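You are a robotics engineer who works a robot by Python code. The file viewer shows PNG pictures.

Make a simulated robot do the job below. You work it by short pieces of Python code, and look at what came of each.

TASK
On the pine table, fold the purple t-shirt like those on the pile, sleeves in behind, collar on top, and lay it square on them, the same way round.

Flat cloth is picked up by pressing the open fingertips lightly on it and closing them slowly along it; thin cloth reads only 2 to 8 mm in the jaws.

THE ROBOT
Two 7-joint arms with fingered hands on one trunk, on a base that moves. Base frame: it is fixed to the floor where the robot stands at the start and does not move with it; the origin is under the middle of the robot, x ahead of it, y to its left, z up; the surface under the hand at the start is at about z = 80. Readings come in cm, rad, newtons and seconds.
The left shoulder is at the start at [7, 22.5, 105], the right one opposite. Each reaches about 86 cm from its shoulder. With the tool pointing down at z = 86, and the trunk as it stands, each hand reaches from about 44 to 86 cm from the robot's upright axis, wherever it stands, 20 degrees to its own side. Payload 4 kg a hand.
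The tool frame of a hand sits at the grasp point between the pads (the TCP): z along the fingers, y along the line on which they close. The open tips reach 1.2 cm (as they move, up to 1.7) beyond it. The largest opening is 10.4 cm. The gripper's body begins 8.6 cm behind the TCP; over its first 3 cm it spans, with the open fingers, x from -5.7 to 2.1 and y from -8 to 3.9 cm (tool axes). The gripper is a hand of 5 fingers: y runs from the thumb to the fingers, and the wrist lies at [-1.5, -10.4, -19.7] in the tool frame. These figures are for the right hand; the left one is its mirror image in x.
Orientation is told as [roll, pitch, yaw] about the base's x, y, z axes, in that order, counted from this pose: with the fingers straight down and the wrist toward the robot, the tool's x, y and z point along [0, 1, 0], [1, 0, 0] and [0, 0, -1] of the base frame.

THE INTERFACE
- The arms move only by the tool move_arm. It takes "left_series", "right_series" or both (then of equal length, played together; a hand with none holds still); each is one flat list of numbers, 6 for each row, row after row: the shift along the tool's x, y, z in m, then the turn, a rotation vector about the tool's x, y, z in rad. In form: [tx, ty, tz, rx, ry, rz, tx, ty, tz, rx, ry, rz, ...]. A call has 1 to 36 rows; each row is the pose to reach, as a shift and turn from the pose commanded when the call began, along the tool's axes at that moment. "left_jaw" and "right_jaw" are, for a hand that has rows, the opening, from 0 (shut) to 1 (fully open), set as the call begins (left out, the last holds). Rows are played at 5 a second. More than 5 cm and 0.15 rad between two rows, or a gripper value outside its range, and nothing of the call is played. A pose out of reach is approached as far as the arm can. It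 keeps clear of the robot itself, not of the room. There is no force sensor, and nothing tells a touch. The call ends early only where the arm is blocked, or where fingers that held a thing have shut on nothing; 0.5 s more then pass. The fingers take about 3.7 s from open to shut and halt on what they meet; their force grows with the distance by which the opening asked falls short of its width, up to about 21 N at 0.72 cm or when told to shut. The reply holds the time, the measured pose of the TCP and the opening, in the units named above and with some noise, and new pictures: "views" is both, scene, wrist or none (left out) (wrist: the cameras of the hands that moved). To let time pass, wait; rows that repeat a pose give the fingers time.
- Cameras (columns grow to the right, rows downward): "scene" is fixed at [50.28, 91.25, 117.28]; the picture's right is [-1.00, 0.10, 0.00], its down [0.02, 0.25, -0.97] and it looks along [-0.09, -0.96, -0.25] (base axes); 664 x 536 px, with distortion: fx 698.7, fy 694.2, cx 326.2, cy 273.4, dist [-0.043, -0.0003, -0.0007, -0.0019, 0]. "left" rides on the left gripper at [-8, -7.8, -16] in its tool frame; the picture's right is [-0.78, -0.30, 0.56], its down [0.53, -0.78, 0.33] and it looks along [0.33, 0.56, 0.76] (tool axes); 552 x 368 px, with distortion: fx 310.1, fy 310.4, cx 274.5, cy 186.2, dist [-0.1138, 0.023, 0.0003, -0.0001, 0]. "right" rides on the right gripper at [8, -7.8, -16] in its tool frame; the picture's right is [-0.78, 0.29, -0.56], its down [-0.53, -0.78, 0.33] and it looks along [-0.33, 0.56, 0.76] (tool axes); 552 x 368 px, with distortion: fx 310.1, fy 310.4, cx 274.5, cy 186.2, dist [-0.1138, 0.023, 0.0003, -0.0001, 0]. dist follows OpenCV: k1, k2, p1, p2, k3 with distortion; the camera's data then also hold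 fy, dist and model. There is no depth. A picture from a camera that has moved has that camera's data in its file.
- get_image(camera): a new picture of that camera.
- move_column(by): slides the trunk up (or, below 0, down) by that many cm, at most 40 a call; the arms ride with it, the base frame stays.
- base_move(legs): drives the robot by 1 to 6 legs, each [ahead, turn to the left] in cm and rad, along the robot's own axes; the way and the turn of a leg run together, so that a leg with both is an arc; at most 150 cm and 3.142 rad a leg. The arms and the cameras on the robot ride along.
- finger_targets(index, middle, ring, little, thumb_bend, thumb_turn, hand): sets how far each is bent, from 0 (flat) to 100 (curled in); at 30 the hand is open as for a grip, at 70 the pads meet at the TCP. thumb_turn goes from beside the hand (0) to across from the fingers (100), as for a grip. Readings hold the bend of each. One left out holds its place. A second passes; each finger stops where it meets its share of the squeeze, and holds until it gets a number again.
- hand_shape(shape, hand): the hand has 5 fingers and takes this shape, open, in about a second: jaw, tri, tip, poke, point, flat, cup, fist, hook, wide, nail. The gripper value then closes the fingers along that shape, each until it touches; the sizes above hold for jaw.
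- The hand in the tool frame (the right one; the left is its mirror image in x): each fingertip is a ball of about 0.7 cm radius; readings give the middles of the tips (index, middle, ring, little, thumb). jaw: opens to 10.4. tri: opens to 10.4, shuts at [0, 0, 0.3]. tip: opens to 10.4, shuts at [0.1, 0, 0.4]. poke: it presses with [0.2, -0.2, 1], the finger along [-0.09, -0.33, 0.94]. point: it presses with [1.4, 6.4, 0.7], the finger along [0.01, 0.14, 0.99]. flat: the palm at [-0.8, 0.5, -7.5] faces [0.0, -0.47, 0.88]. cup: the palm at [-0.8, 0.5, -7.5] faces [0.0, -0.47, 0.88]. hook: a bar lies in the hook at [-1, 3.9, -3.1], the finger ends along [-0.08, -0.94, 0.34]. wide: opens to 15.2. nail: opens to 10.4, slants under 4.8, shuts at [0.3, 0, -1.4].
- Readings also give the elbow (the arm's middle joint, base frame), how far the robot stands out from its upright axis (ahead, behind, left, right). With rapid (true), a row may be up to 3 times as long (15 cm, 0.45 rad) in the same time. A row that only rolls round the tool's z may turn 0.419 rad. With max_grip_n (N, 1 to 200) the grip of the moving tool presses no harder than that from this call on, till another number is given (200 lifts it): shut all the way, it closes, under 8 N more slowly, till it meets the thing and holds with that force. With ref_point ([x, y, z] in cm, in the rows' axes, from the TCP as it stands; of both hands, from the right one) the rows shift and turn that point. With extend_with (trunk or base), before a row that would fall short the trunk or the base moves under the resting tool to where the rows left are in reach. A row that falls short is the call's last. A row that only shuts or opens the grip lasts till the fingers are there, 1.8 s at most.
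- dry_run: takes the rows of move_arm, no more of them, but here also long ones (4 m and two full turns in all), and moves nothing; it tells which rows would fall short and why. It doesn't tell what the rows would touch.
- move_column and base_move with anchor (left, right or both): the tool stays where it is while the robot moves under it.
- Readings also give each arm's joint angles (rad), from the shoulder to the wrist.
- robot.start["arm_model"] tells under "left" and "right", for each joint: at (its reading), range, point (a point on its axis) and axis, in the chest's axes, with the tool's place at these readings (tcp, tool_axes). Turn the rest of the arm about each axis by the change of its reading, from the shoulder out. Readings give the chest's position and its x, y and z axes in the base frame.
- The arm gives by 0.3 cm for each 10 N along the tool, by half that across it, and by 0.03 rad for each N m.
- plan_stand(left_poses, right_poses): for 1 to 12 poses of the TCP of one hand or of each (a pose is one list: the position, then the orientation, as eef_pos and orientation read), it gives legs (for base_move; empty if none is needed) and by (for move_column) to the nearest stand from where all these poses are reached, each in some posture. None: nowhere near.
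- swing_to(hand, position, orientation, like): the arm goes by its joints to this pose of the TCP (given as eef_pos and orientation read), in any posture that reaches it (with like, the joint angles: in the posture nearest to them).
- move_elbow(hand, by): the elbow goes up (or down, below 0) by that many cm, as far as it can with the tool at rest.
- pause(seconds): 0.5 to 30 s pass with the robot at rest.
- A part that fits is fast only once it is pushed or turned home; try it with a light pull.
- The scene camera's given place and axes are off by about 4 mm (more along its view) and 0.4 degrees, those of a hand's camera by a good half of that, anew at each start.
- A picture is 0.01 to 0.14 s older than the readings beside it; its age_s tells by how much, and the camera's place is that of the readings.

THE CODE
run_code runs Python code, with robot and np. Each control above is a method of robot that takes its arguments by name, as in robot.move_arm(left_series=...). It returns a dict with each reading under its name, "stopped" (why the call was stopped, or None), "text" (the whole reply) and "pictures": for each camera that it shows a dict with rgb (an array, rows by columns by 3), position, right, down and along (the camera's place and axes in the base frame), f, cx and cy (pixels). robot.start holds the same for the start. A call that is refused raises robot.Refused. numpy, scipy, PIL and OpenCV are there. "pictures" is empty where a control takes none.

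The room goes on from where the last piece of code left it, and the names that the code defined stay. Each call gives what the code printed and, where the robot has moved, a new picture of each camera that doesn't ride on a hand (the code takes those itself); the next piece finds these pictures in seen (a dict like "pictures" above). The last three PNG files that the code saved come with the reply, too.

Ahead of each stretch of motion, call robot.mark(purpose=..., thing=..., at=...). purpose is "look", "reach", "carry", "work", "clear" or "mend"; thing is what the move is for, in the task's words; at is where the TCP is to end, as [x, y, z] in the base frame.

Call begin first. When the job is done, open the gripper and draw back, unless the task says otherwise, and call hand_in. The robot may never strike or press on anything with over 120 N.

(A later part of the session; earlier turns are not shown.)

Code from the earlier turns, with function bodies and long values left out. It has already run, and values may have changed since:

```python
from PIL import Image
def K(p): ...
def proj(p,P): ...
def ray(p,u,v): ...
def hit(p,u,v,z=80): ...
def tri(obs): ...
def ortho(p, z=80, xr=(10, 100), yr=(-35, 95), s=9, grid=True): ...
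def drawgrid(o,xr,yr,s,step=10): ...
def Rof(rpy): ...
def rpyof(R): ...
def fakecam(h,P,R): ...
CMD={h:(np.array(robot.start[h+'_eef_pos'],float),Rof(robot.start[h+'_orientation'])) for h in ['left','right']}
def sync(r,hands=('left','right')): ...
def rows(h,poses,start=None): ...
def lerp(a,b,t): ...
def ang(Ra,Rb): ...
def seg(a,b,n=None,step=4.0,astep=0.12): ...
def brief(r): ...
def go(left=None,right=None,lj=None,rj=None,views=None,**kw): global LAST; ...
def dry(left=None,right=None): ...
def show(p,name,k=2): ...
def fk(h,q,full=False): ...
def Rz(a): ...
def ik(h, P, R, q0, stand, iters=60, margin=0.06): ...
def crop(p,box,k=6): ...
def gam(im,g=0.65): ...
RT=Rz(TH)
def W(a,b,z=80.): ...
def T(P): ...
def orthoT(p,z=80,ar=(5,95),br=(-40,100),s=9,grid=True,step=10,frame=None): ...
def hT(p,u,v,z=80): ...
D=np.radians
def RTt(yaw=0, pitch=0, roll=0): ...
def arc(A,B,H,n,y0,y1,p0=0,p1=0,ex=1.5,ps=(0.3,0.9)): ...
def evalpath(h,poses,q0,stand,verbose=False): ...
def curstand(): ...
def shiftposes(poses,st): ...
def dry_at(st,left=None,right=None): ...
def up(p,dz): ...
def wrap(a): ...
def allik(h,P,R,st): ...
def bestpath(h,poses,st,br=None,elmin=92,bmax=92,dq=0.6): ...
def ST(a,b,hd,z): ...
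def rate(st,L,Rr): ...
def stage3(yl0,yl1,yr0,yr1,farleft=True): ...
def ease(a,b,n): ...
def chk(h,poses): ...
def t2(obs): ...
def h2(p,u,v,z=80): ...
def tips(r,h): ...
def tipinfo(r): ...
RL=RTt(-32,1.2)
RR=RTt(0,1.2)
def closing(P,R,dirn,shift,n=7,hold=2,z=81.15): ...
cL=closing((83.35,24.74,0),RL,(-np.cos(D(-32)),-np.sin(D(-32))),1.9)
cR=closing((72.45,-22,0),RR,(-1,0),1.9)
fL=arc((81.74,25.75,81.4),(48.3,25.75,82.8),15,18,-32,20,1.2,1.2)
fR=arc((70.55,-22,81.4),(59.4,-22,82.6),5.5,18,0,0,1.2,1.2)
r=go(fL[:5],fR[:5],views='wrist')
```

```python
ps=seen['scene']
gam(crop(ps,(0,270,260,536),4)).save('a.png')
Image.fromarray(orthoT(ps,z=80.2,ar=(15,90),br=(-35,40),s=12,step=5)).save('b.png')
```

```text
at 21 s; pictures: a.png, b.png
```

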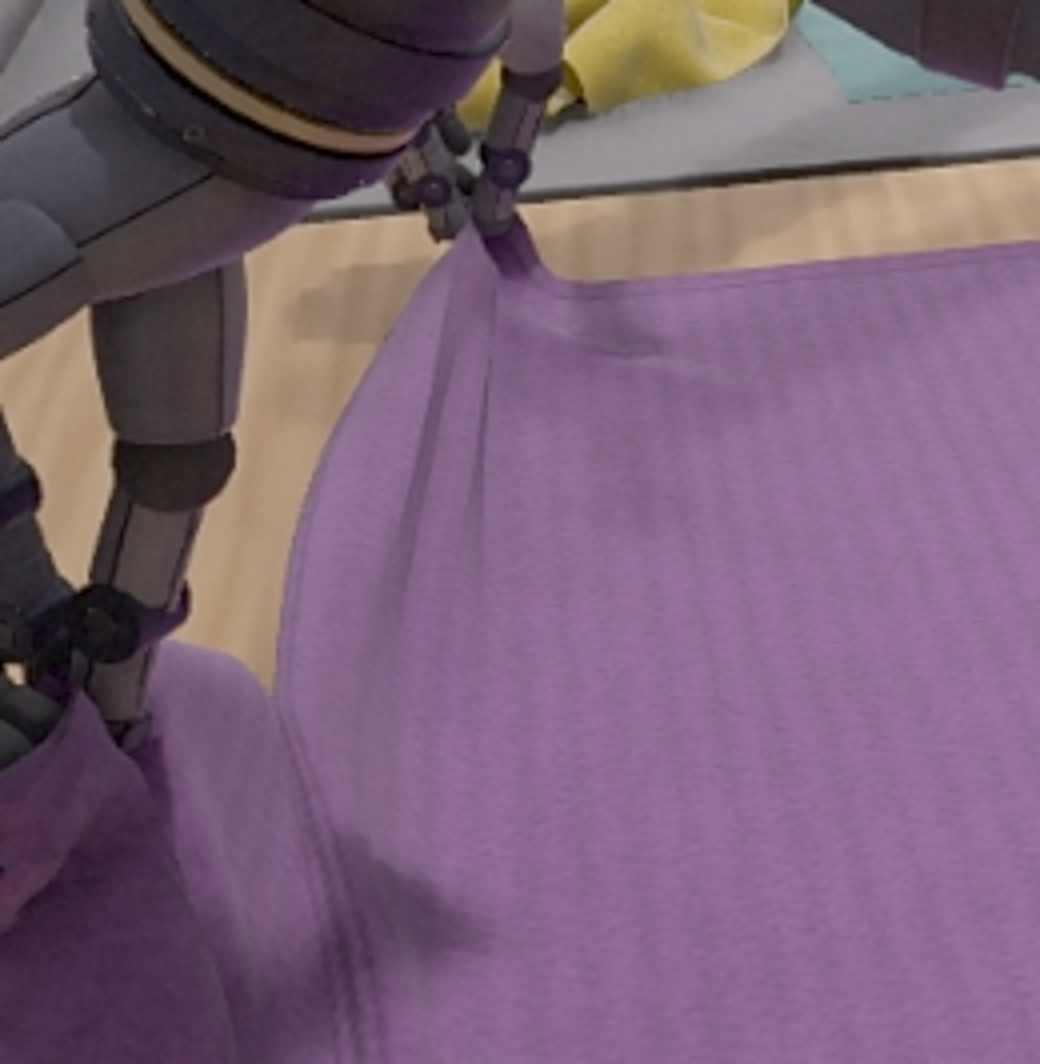

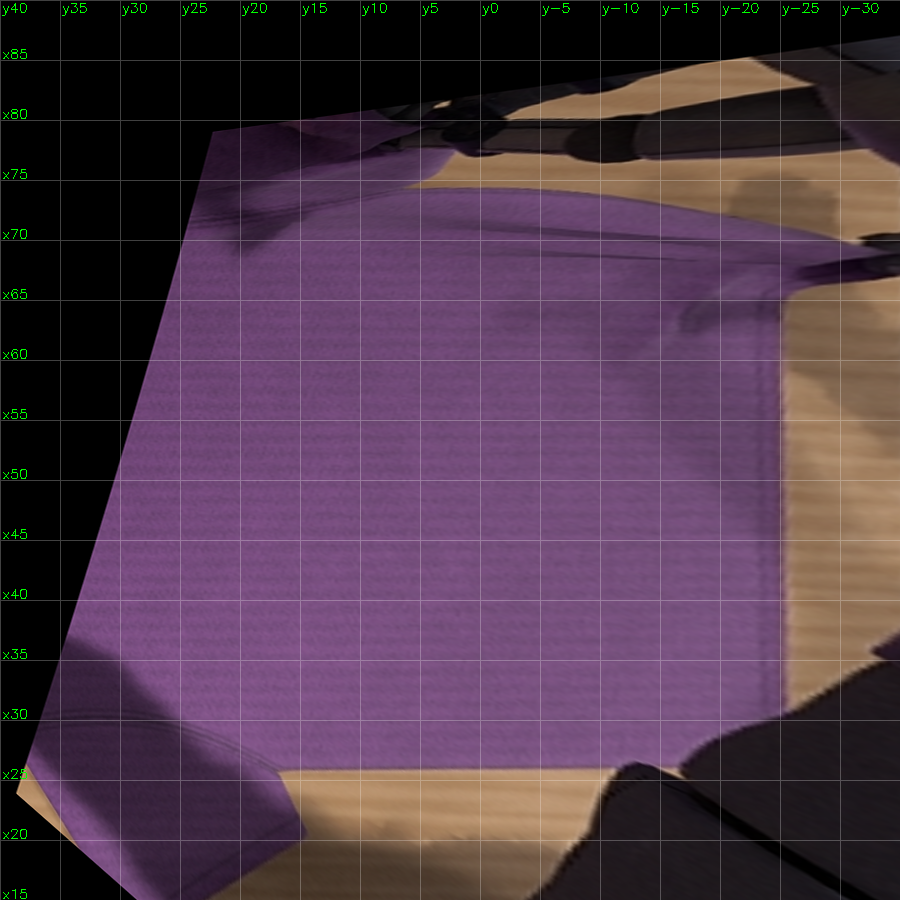

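```python
def offs(poses,d,ramp=3):
    return [(P+RT@np.array(d,float)*min(1,(i+1)/ramp),R) for i,(P,R) in enumerate(poses)]
fL2=offs(fL[5:],(0,0.3,0)); fR2=offs(fR[5:],(0,-0.35,0))
r=go(fL2[:7],fR2[:7],views='wrist'); tipinfo(r)
show(r['pictures']['left'],'a.png'); show(r['pictures']['right'],'b.png')
ps=robot.get_image(camera='scene')['pictures']['scene']; gam(crop(ps,(0,270,330,536),4)).save('c.png')
```

```text
t 22.8 stopped None
  left [50.42, 36.28, 93.48] [0.002, -0.019, 0.276] w 0.0 q [-0.089, 0.981, 0.084, 2.32, 0.602, -1.492, 0.806] elb [14.5, 50.0, 102.6] | err [-0.02  0.04  0.01]
  right [65.08, -10.27, 86.36] [0.0, -0.019, 0.192] w 0.0 q [1.292, 0.632, -1.67, 1.742, -2.473, 1.028, -1.941] elb [40.6, -40.5, 113.1] | err [-0.06 -0.05  0.06]
  base [6.81, -0.15, -0.005] chest [7.1, 0.0, 120.94]
left T [56.37 26.09 93.48] tips [[57.06, 25.33, 93.02], [56.35, 27.27, 93.04], [55.65, 25.95, 93.1]] tool [[-0.82, 0.61, 0.47], [1.18, 0.07, 0.44], [-0.08, -0.74, 0.37]] [67.0, 71.0, 72.0, 72.0, 70.0, 100.0]
right T [ 61.96 -22.39  86.36] tips [[62.49, -22.02, 85.91], [62.36, -23.61, 85.85], [60.95, -22.51, 85.95]] tool [[0.37, 0.52, 0.46], [-1.22, 0.38, 0.52], [-0.12, -1.02, 0.39]] [67.0, 70.0, 71.0, 72.0, 70.0, 100.0]
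at 23 s; pictures: scene, a.png, b.png, c.png
```

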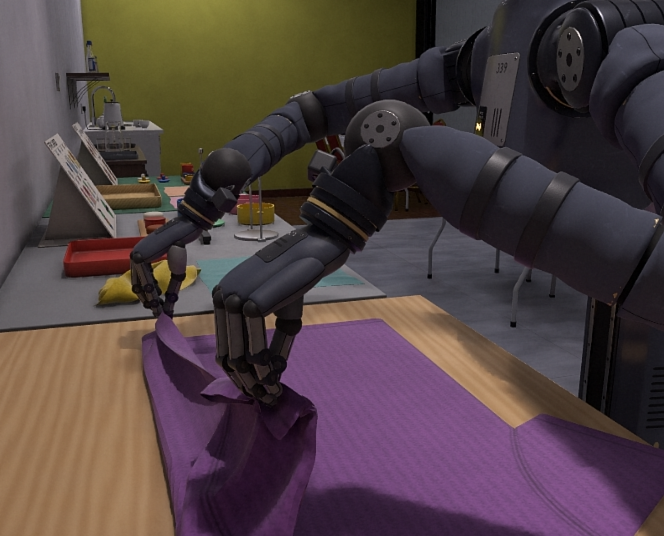

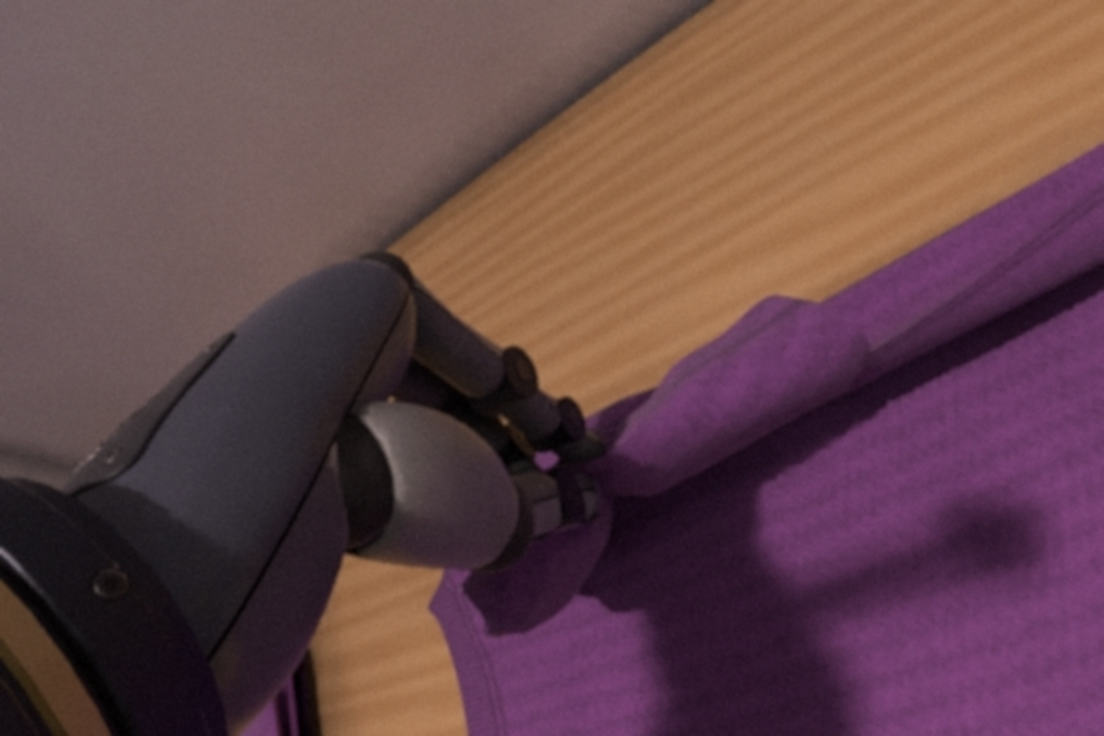

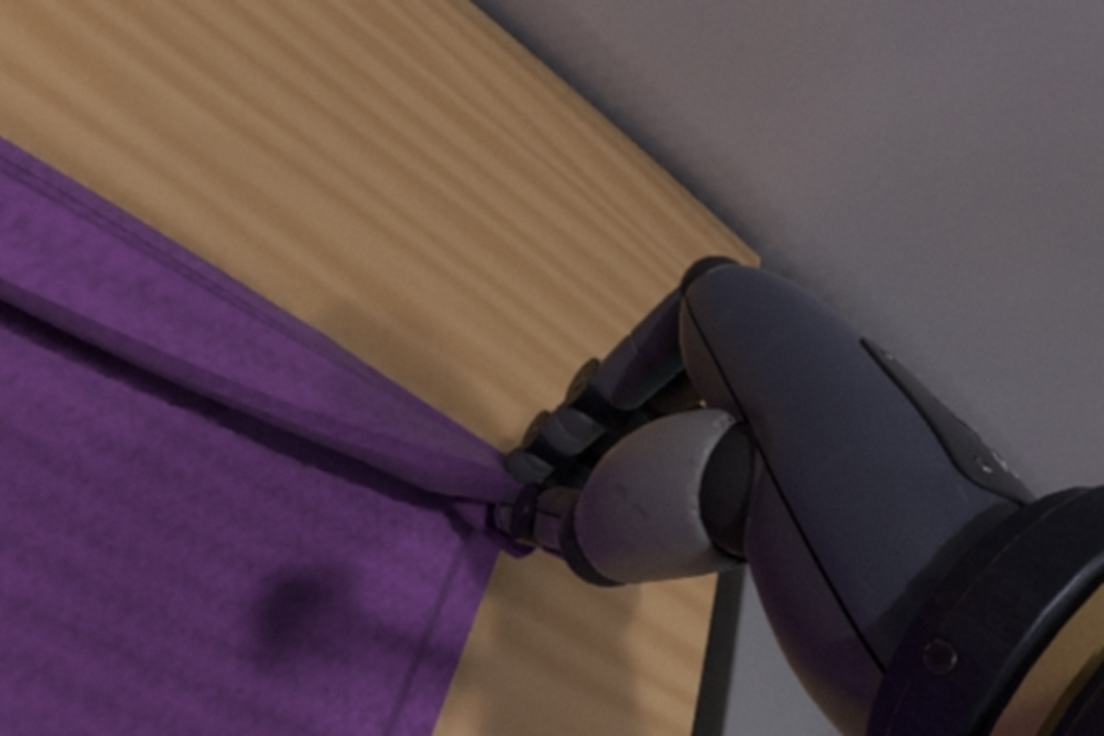

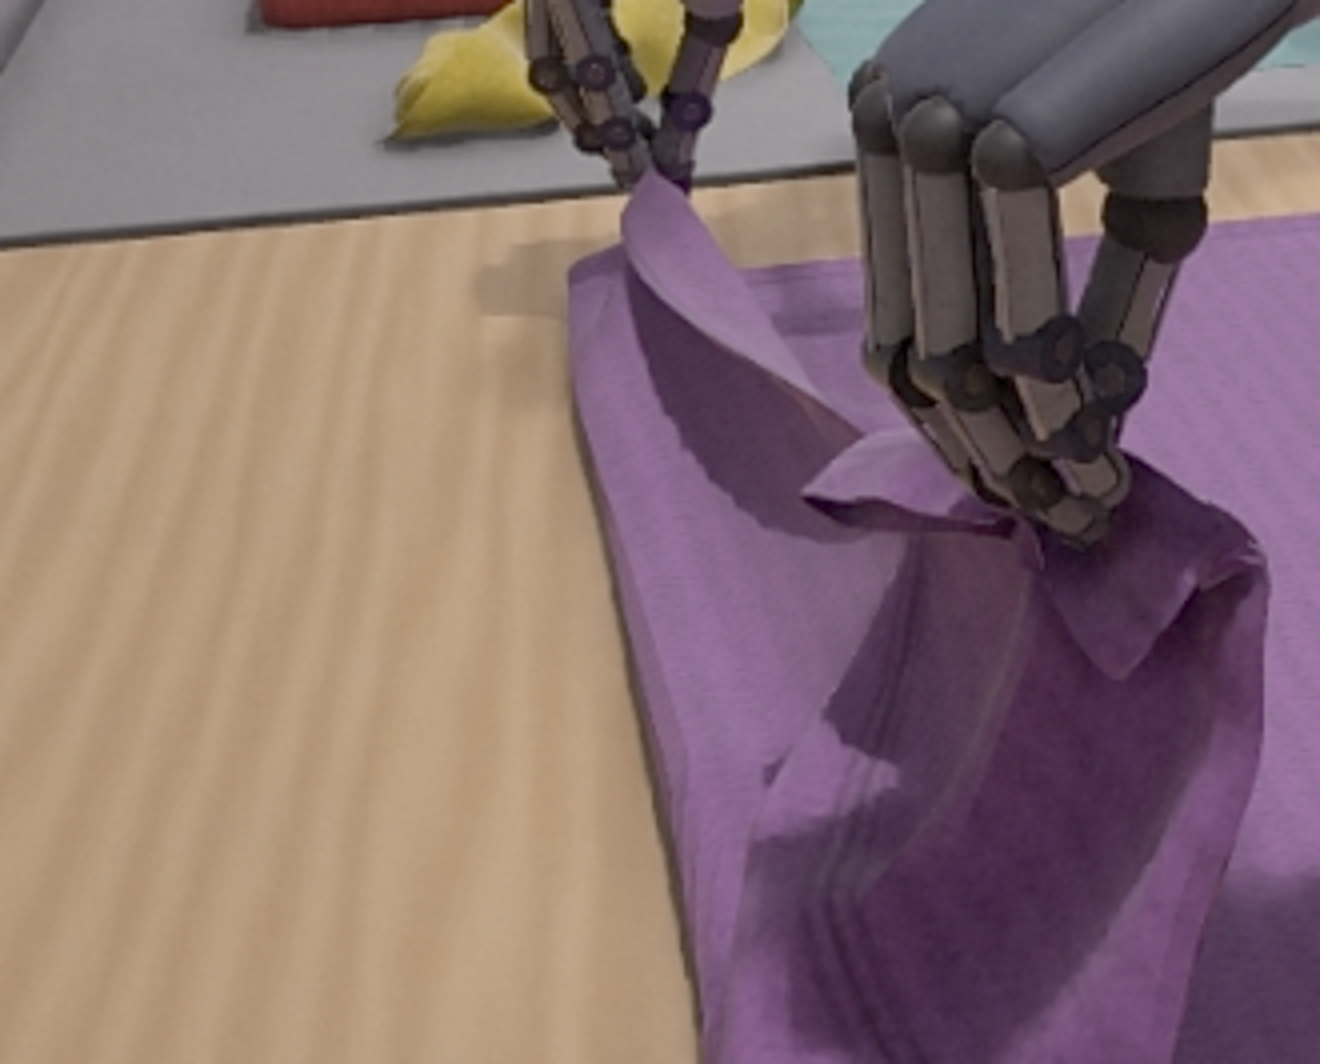

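```python
for u,v in [(570,285),(572,400),(610,590),(660,800),(700,1050)]:
    print(hT(ps,u/4-.4,270+v/4-.4,80.7))
for y1,pl,pr in [(20,1.2,15),(20,10,20),(20,15,25),(10,15,25)]:
    eL=ease(CMD['left'],(W(48.5,26.05,83),RTt(y1,pl)),6); eR=ease(CMD['right'],(W(59.4,-22.35,82.8),RTt(0,pr)),6)
    print(y1,pl,pr,dry_at(curstand(),eL,eR))
```

```text
[ 65.26 -23.61]
[ 65.62 -11.82]
[65.12  3.36]
[64.53 15.76]
[64.42 26.57]
20 1.2 15 right hand would fall short: row 5, 6 (row 5: joint 5 at its end (1 is at the shoulder); short by 0.7 cm and 0.035 rad; another posture of the arm reaches the last pose; with extend_with the robot looks for a place from which the rows are in reach)
20 10 20 right hand would fall short: row 4, 5, 6 (row 4: joint 5 at its end (1 is at the shoulder); short by 0.6 cm and 0.052 rad; another posture of the arm reaches the last pose; with extend_with the robot looks for a place from which the rows are in reach)
20 15 25 right hand would fall short: row 4, 5, 6 (row 4: joint 5 at its end (1 is at the shoulder); short by 1.0 cm and 0.087 rad; another posture of the arm reaches the last pose; with extend_with the robot looks for a place from which the rows are in reach)
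10 15 25 right hand would fall short: row 4, 5, 6 (row 4: joint 5 at its end (1 is at the shoulder); short by 1.0 cm and 0.087 rad; another posture of the arm reaches the last pose; with extend_with the robot looks for a place from which the rows are in reach)
at 23 s; pictures: scene
```

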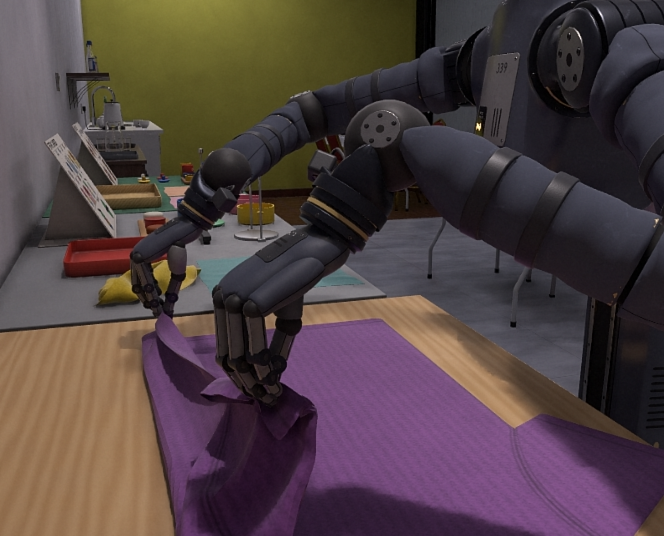

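```python
eL=[(W(*p),RTt(y,pt)) for p,y,pt in [((54.4,26.05,91.7),8,3),((52.6,26.05,89.8),11,5),((51.1,26.05,87.9),14,7),((50.0,26.05,86),17,9),((49.3,26.05,84.3),19,10),((49.0,26.05,82.8),20,10)]]
eR=[(W(*p),RTt(0,pt)) for p,pt in [((61.1,-22.35,85.7),2.5),((60.3,-22.35,85),4),((59.7,-22.35,84.4),5.5),((59.2,-22.35,83.7),7),((58.9,-22.35,83.1),8),((58.7,-22.35,82.5),9)]]
t=dry_at(curstand(),eL,eR); print(t)
if 'every row' in t:
    r=go(eL,eR,views='wrist'); tipinfo(r)
    show(r['pictures']['left'],'a.png'); show(r['pictures']['right'],'b.png')
    ps=robot.get_image(camera='scene')['pictures']['scene']; gam(crop(ps,(80,270,410,536),4)).save('c.png')
```

```text
every row is in reach
t 25.2 stopped None
  left [43.06, 34.81, 82.81] [-0.002, -0.173, 0.539] w 0.0 q [-0.525, 0.672, -0.028, 2.396, -0.154, -1.302, 1.087] elb [2.9, 43.0, 97.6] | err [-0.13 -0.04  0.01]
  right [61.73, -10.87, 82.61] [0.003, -0.161, 0.192] w 0.0 q [1.136, 0.705, -1.693, 1.874, -2.854, 1.012, -1.728] elb [37.7, -42.5, 109.6] | err [-0.14 -0.02  0.11]
  base [6.81, -0.15, -0.005] chest [7.03, -0.01, 120.93]
left T [48.87 26.04 82.81] tips [[49.79, 25.5, 82.45], [48.6, 27.2, 82.39], [48.27, 25.74, 82.32]] tool [[-0.82, 0.61, 0.47], [1.18, 0.07, 0.44], [-0.08, -0.74, 0.37]] [67.0, 71.0, 72.0, 72.0, 70.0, 100.0]
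right T [ 58.56 -22.35  82.61] tips [[59.26, -22.05, 82.21], [59.02, -23.56, 82.15], [57.62, -22.47, 82.06]] tool [[0.29, 0.63, 0.51], [-1.22, 0.38, 0.52], [-0.12, -1.02, 0.39]] [67.0, 70.0, 71.0, 72.0, 70.0, 100.0]
at 25 s; pictures: scene, a.png, b.png, c.png
```

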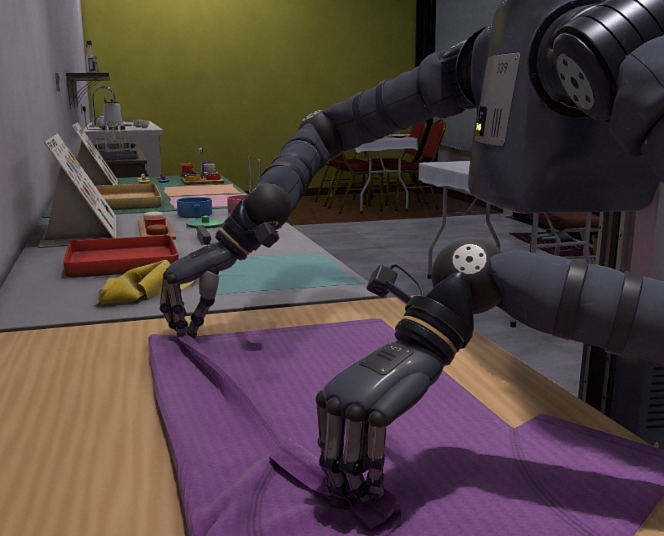

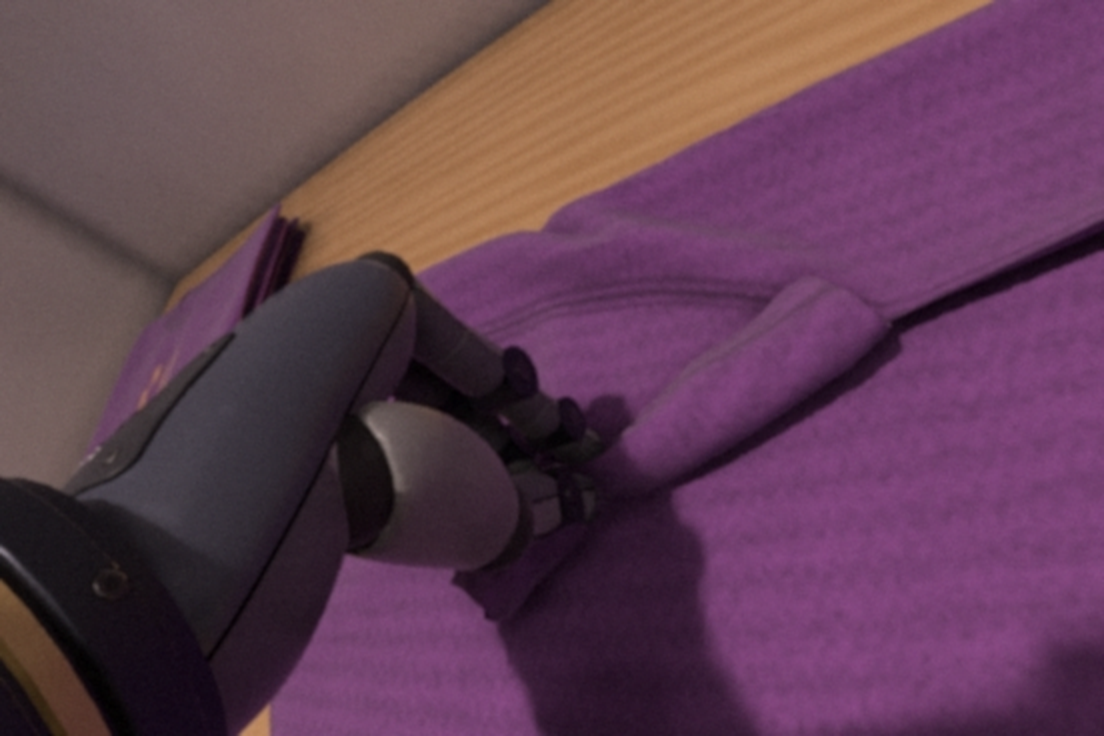

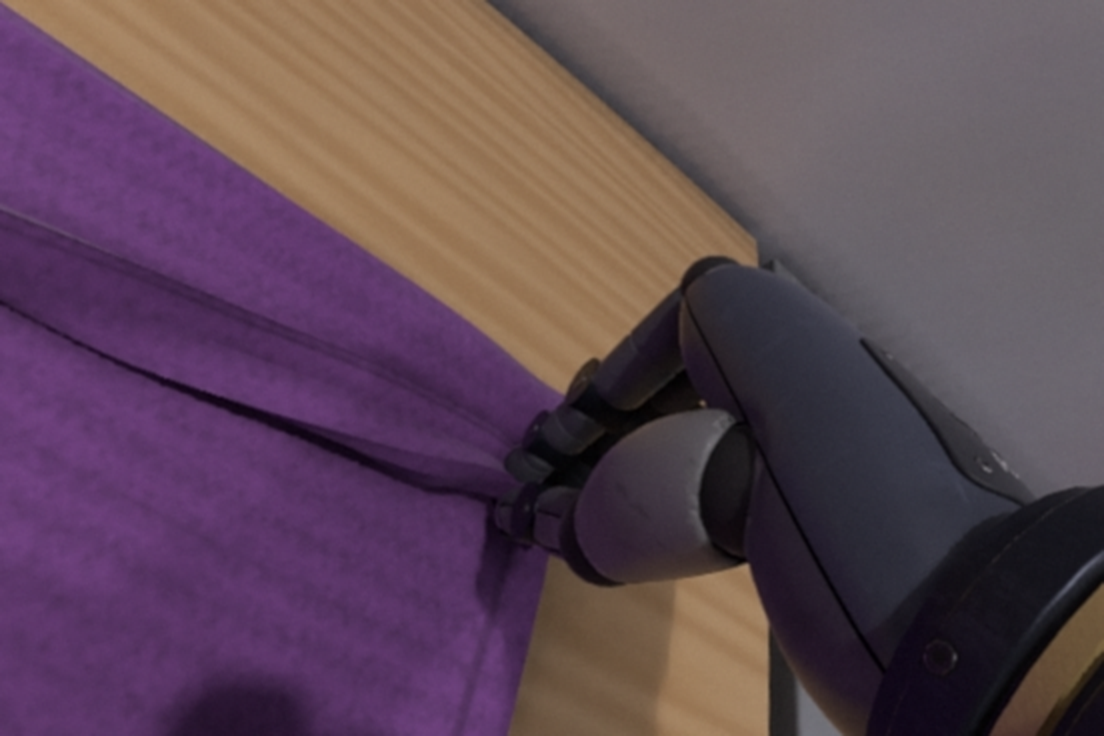

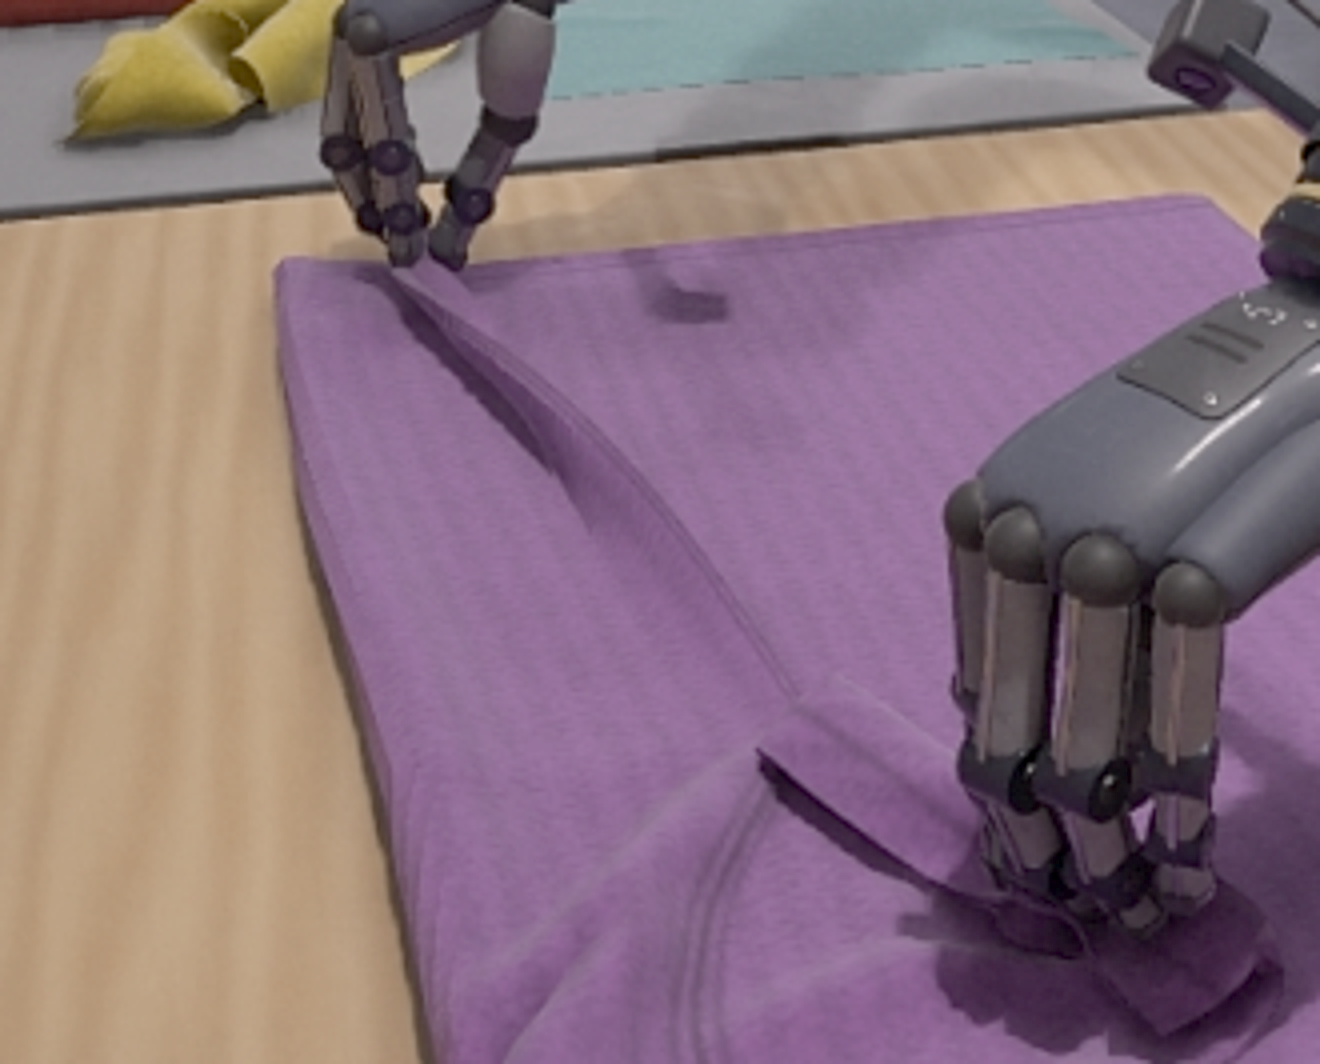

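```python
for u,v in [(277,275),(277,350),(300,500),(380,800),(420,1050)]:
    print(hT(ps,80+u/4-.4,270+v/4-.4,80.5))
pl=r['pictures']['left']
Image.fromarray(orthoT(pl,z=80.8,ar=(35,75),br=(-10,55),s=15,step=5)).save('a.png')
Image.fromarray(orthoT(r['pictures']['right'],z=80.8,ar=(45,75),br=(-30,10),s=20,step=5)).save('b.png')
def sweep(P,dirn,prof,yaw,pits):
    d=np.array([dirn[0],dirn[1],0.]);return [(W(*(np.array([P[0],P[1],z])+d*s)),RTt(yaw,pt)) for (s,z),pt in zip(prof,pits)]
prof=[(0.3,82.6),(0.8,82.5),(1.5,82.4),(2.4,82.3),(3.5,82.3),(4.6,82.3),(5.7,82.4),(6.6,82.8),(7.2,84),(7.4,86)]
pits=[8,6,4,2,0,-2,-4,-5,-6,-6]
sL=sweep((49,26.05),(-0.85,-0.53),prof,20,pits); sR=sweep((58.7,-22.35),(-1,0),[(s,z-0.2) for s,z in prof],0,pits)
print(dry_at(curstand(),sL,sR))
```

```text
[ 64.21 -25.05]
[ 64.58 -16.9 ]
[64.49 -3.45]
[63.55 15.68]
[63.58 26.52]
left hand would fall short: row 9, 10 (row 9: joint 4 at its end (1 is at the shoulder); short by 0.8 cm and 0.0 rad; the last pose is in reach with the trunk moved by 5.0 cm; with extend_with the robot looks for a place from which the rows are in reach)
at 25 s; pictures: scene, a.png, b.png
```

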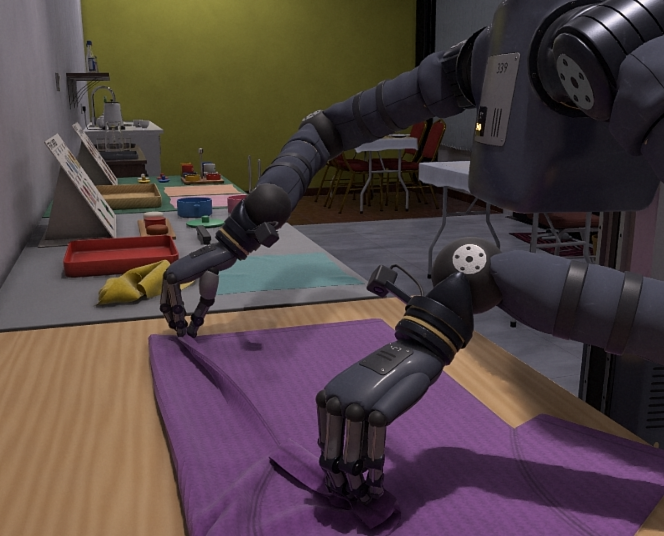

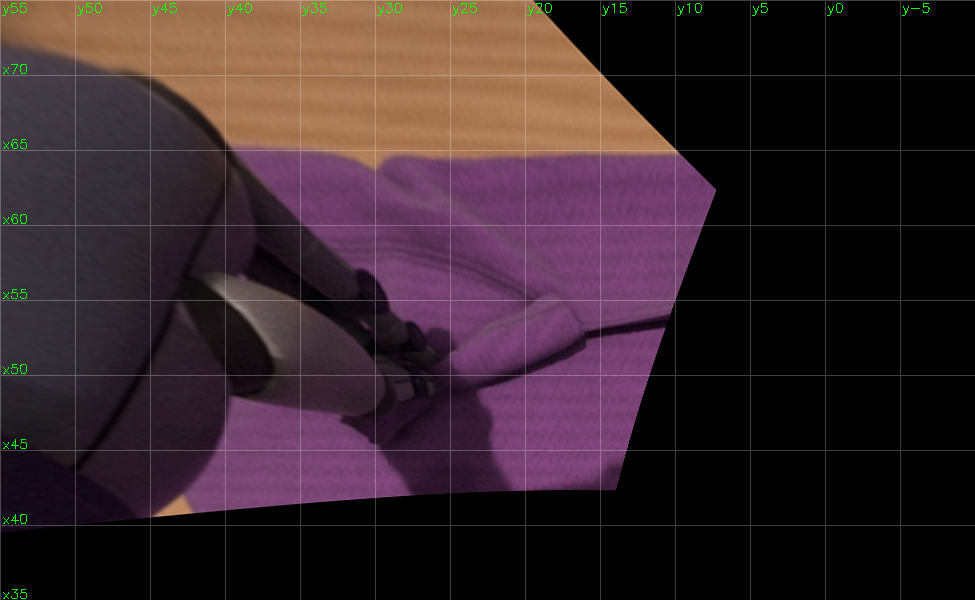

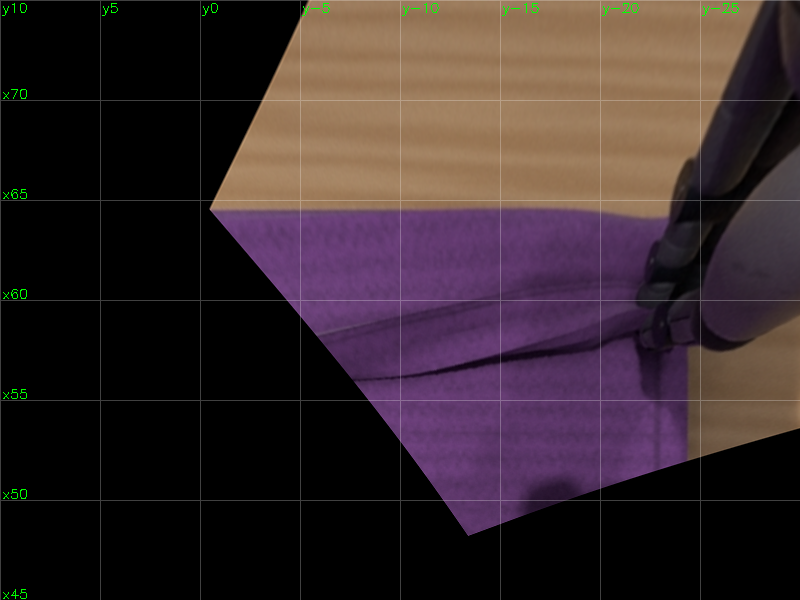

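```python
robot.mark(purpose='clear',thing='far side and sleeve of the purple t-shirt',at=[float(x) for x in W(44,23,84)])
prof=[(0,82.6),(0.1,82.5),(0.4,82.45),(0.8,82.4),(1.2,82.35),(1.6,82.3),(2.0,82.3)]
pits=[9,8,7,6,4,2,1]
sL=sweep((49,26.05),(-0.85,-0.53),prof,20,pits); sR=sweep((58.7,-22.35),(-1,0),[(s,z-0.2) for s,z in prof],0,pits)
r=go(sL,sR,lj=0.385,rj=0.385,views='wrist'); tipinfo(r)
show(r['pictures']['left'],'a.png'); show(r['pictures']['right'],'b.png')
ps=robot.get_image(camera='scene')['pictures']['scene']; gam(crop(ps,(100,270,430,536),4)).save('c.png')
```

```text
t 27.2 stopped None
  left [41.68, 33.5, 82.34] [-0.002, -0.019, 0.539] w 4.09 q [-0.473, 0.688, -0.017, 2.407, 0.033, -1.428, 1.038] elb [4.3, 43.4, 97.3] | err [-0.04  0.02  0.04]
  right [59.75, -11.26, 82.14] [0.002, -0.019, 0.192] w 4.12 q [1.182, 0.702, -1.707, 1.876, -2.653, 1.044, -1.815] elb [38.3, -42.4, 110.6] | err [-0.15 -0.03  0.04]
  base [6.81, -0.15, -0.005] chest [7.03, -0.01, 120.93]
left T [47.26 25.01 82.34] tips [[49.96, 25.42, 82.0], [49.4, 26.95, 81.99], [44.75, 24.03, 82.01]] tool [[-0.54, 2.67, 0.39], [1.09, 2.66, 0.4], [-0.07, -2.7, 0.28]] [55.0, 55.0, 55.0, 55.0, 54.0, 100.0]
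right T [ 56.54 -22.36  82.14] tips [[59.24, -21.67, 81.86], [59.37, -23.52, 81.81], [53.81, -22.38, 81.79]] tool [[0.68, 2.69, 0.33], [-1.17, 2.82, 0.38], [-0.02, -2.74, 0.3]] [55.0, 54.0, 55.0, 55.0, 54.0, 100.0]
at 27 s; pictures: scene, a.png, b.png, c.png
```

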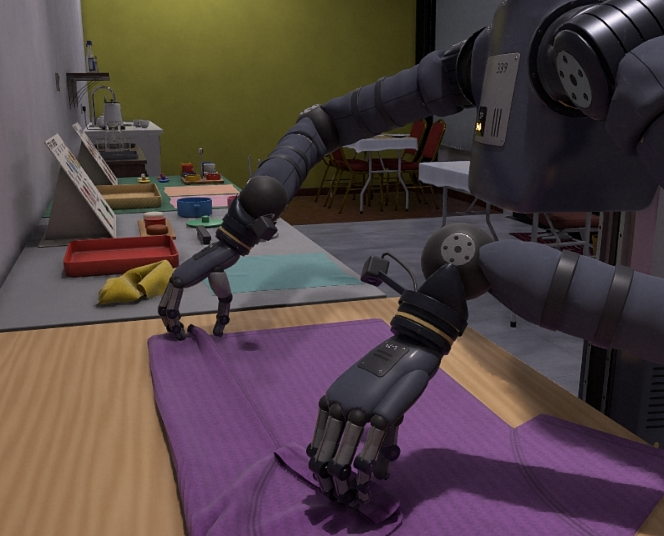

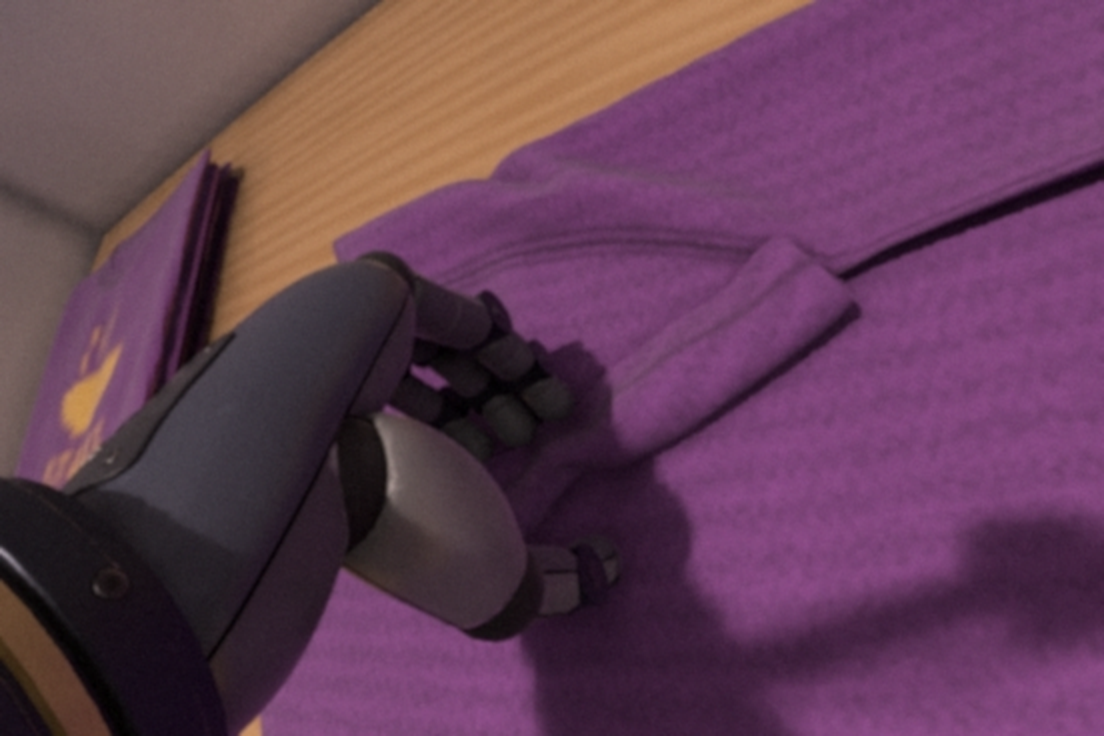

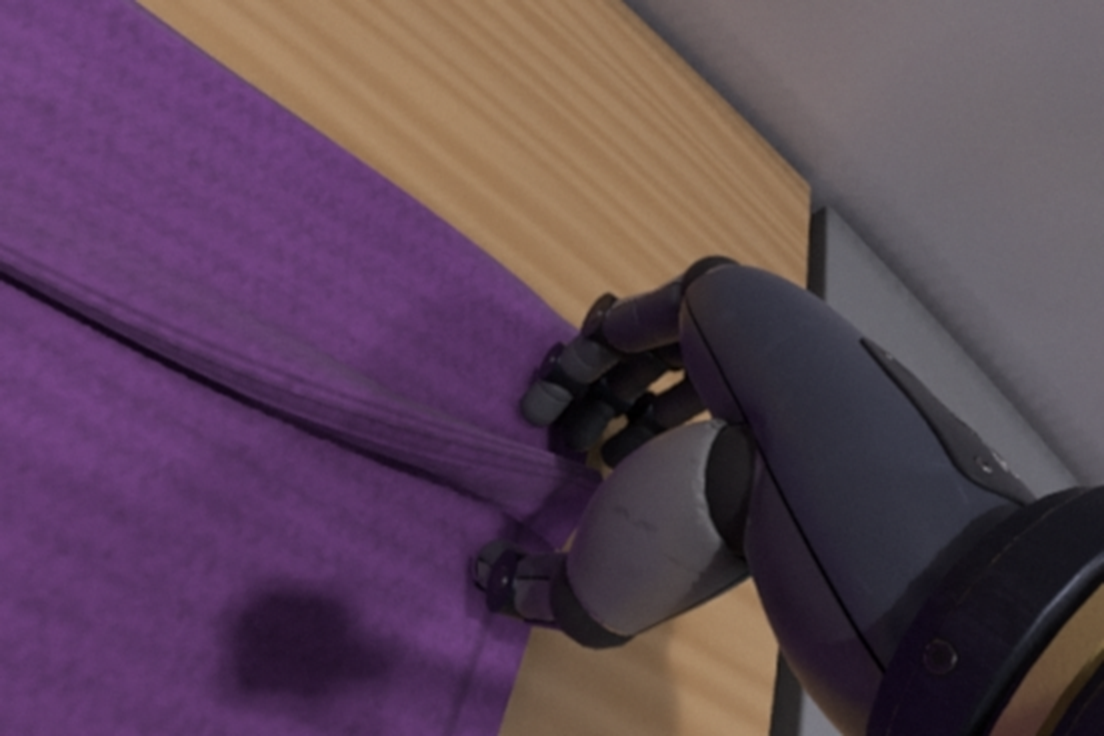

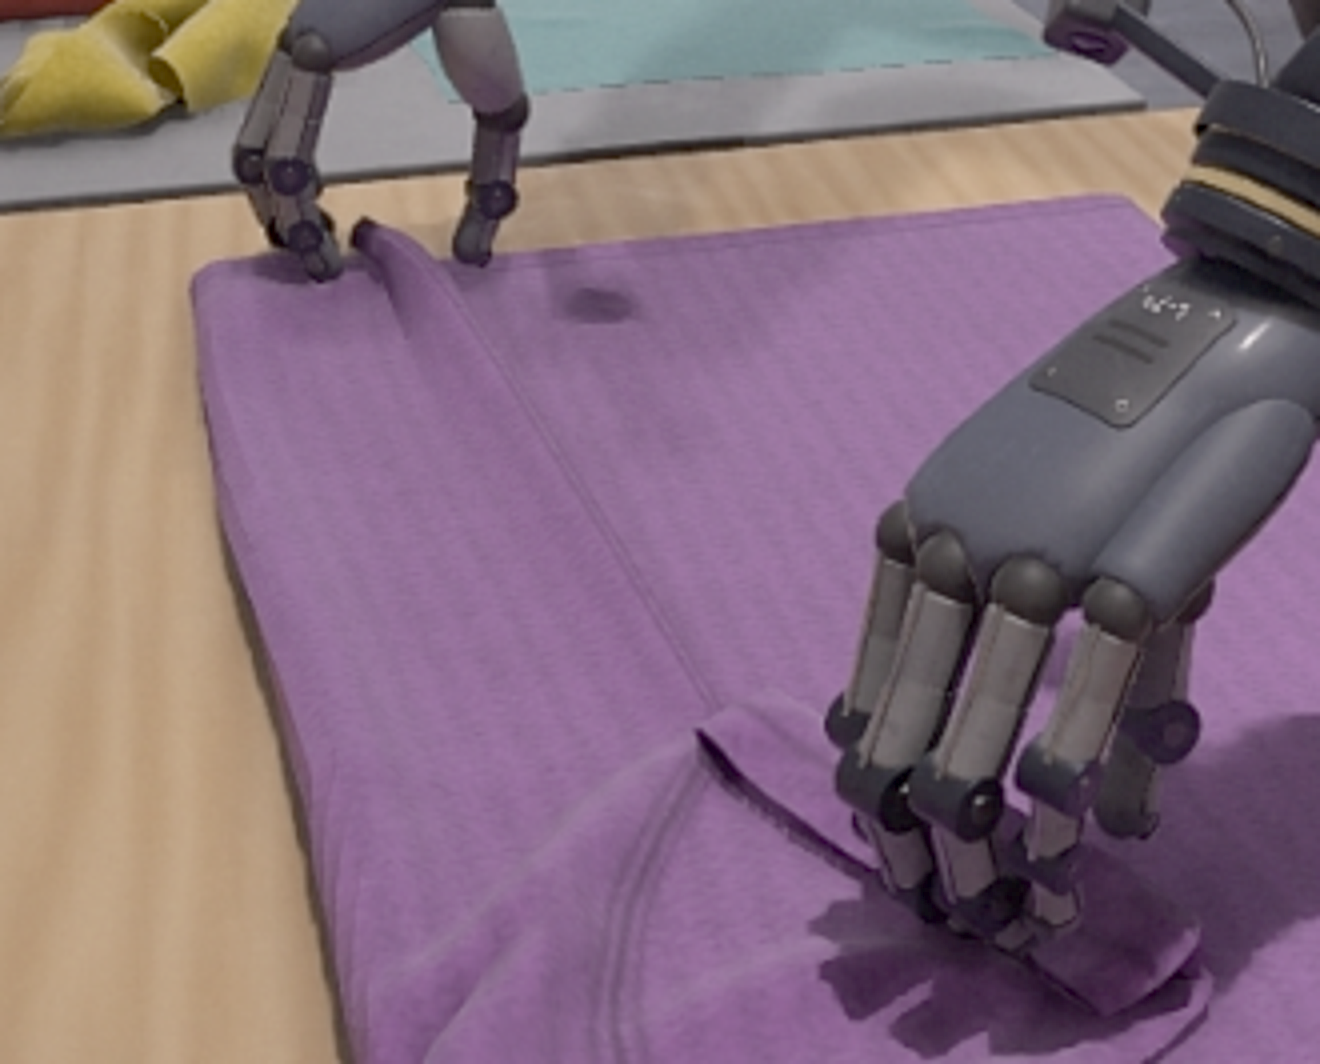

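```python
def brush(tip0,dirn,prof,yaw,ty=2.7,tz=0.4):
    # prof: (distance of the brushing tip along dirn, height of its middle, pitch)
    out=[];d=np.array([dirn[0],dirn[1],0.])
    for s,z,pt in prof:
        R=RTt(yaw,pt); tip=W(*(np.array([tip0[0],tip0[1],z])+d*s)); out.append((tip-R@np.array([0,ty,tz]),R))
    return out
tl=T(CMD['left'][0]+CMD['left'][1]@[0,2.7,0.4]); tr=T(CMD['right'][0]+CMD['right'][1]@[0,2.7,0.4]); print(tl,tr)
bL=brush(tl,(-0.85,-0.53),[(0.6,81.8,-1),(1.6,81.75,-4),(2.8,81.8,-7),(4,81.9,-10),(5.2,81.9,-13),(6.4,81.9,-16),(7.5,82,-18),(8.3,82.8,-20),(8.6,84.5,-22),(8.6,87,-24)],20)
bR=brush(tr,(-1,0),[(0.5,81.7,0),(1.3,81.7,-1),(2.3,81.7,-2),(3.3,81.7,-3),(4.3,81.7,-4),(5.2,81.7,-5),(6,81.9,-5),(6.6,82.8,-5),(6.9,84.5,-5),(7,87,-5)],0)
t=dry_at(curstand(),bL,bR); print(t)
if 'every row' in t:
    r=go(bL,bR,views='wrist'); tipinfo(r)
    show(r['pictures']['left'],'a.png'); show(r['pictures']['right'],'b.png')
    ps=robot.get_image(camera='scene')['pictures']['scene']; gam(crop(ps,(120,270,450,536),4)).save('c.png')
```

```text
[49.84334361 25.91570137 81.94718242] [ 59.40656974 -22.35        81.74718242]
left hand would fall short: row 9, 10 (row 9: joint 4 at its end (1 is at the shoulder); short by 0.7 cm and 0.017 rad; the last pose is in reach with the trunk moved by 5.0 cm; with extend_with the robot looks for a place from which the rows are in reach)
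at 27 s; pictures: scene
```

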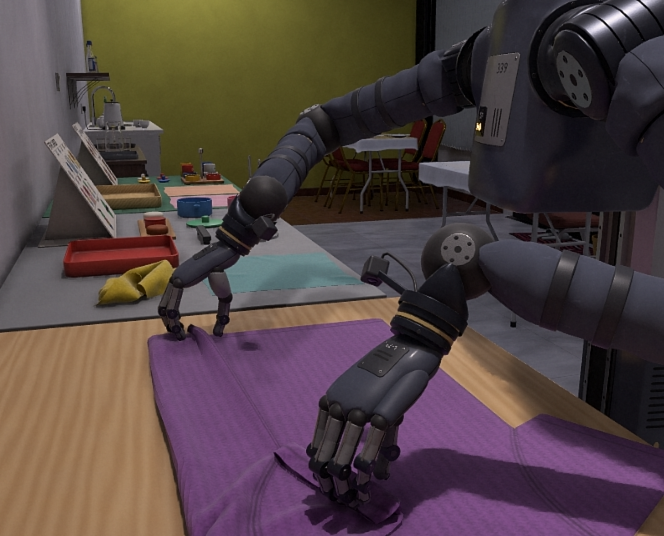

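```python
r=go(bL[:8],bR[:8],views='wrist'); tipinfo(r)
show(r['pictures']['left'],'a.png'); show(r['pictures']['right'],'b.png')
ps=robot.get_image(camera='scene')['pictures']['scene']; gam(crop(ps,(120,270,450,536),4)).save('c.png')
```

```text
t 29.3 stopped None
  left [35.76, 27.95, 84.1] [-0.002, 0.349, 0.543] w 4.09 q [-0.342, 0.665, -0.028, 2.501, 0.391, -1.826, 1.04] elb [7.3, 42.8, 95.7] | err [-0.13 -0.04  0.  ]
  right [53.36, -12.54, 83.46] [-0.003, 0.086, 0.19] w 4.12 q [1.199, 0.785, -1.719, 2.073, -2.567, 1.171, -1.805] elb [36.8, -44.6, 111.7] | err [-0.11 -0.08  0.03]
  base [6.81, -0.15, -0.005] chest [7.03, -0.01, 120.91]
left T [40.4  20.68 84.1 ] tips [[42.82, 21.0, 82.82], [42.24, 22.52, 82.81], [37.95, 19.71, 84.76]] tool [[-0.54, 2.67, 0.39], [1.09, 2.66, 0.4], [-0.07, -2.7, 0.28]] [55.0, 55.0, 55.0, 55.0, 54.0, 100.0]
right T [ 50.03 -22.4   83.46] tips [[52.68, -21.73, 82.9], [52.8, -23.58, 82.84], [47.27, -22.42, 83.4]] tool [[0.68, 2.69, 0.33], [-1.17, 2.82, 0.38], [-0.02, -2.74, 0.3]] [55.0, 54.0, 55.0, 55.0, 54.0, 100.0]
at 29 s; pictures: scene, a.png, b.png, c.png
```

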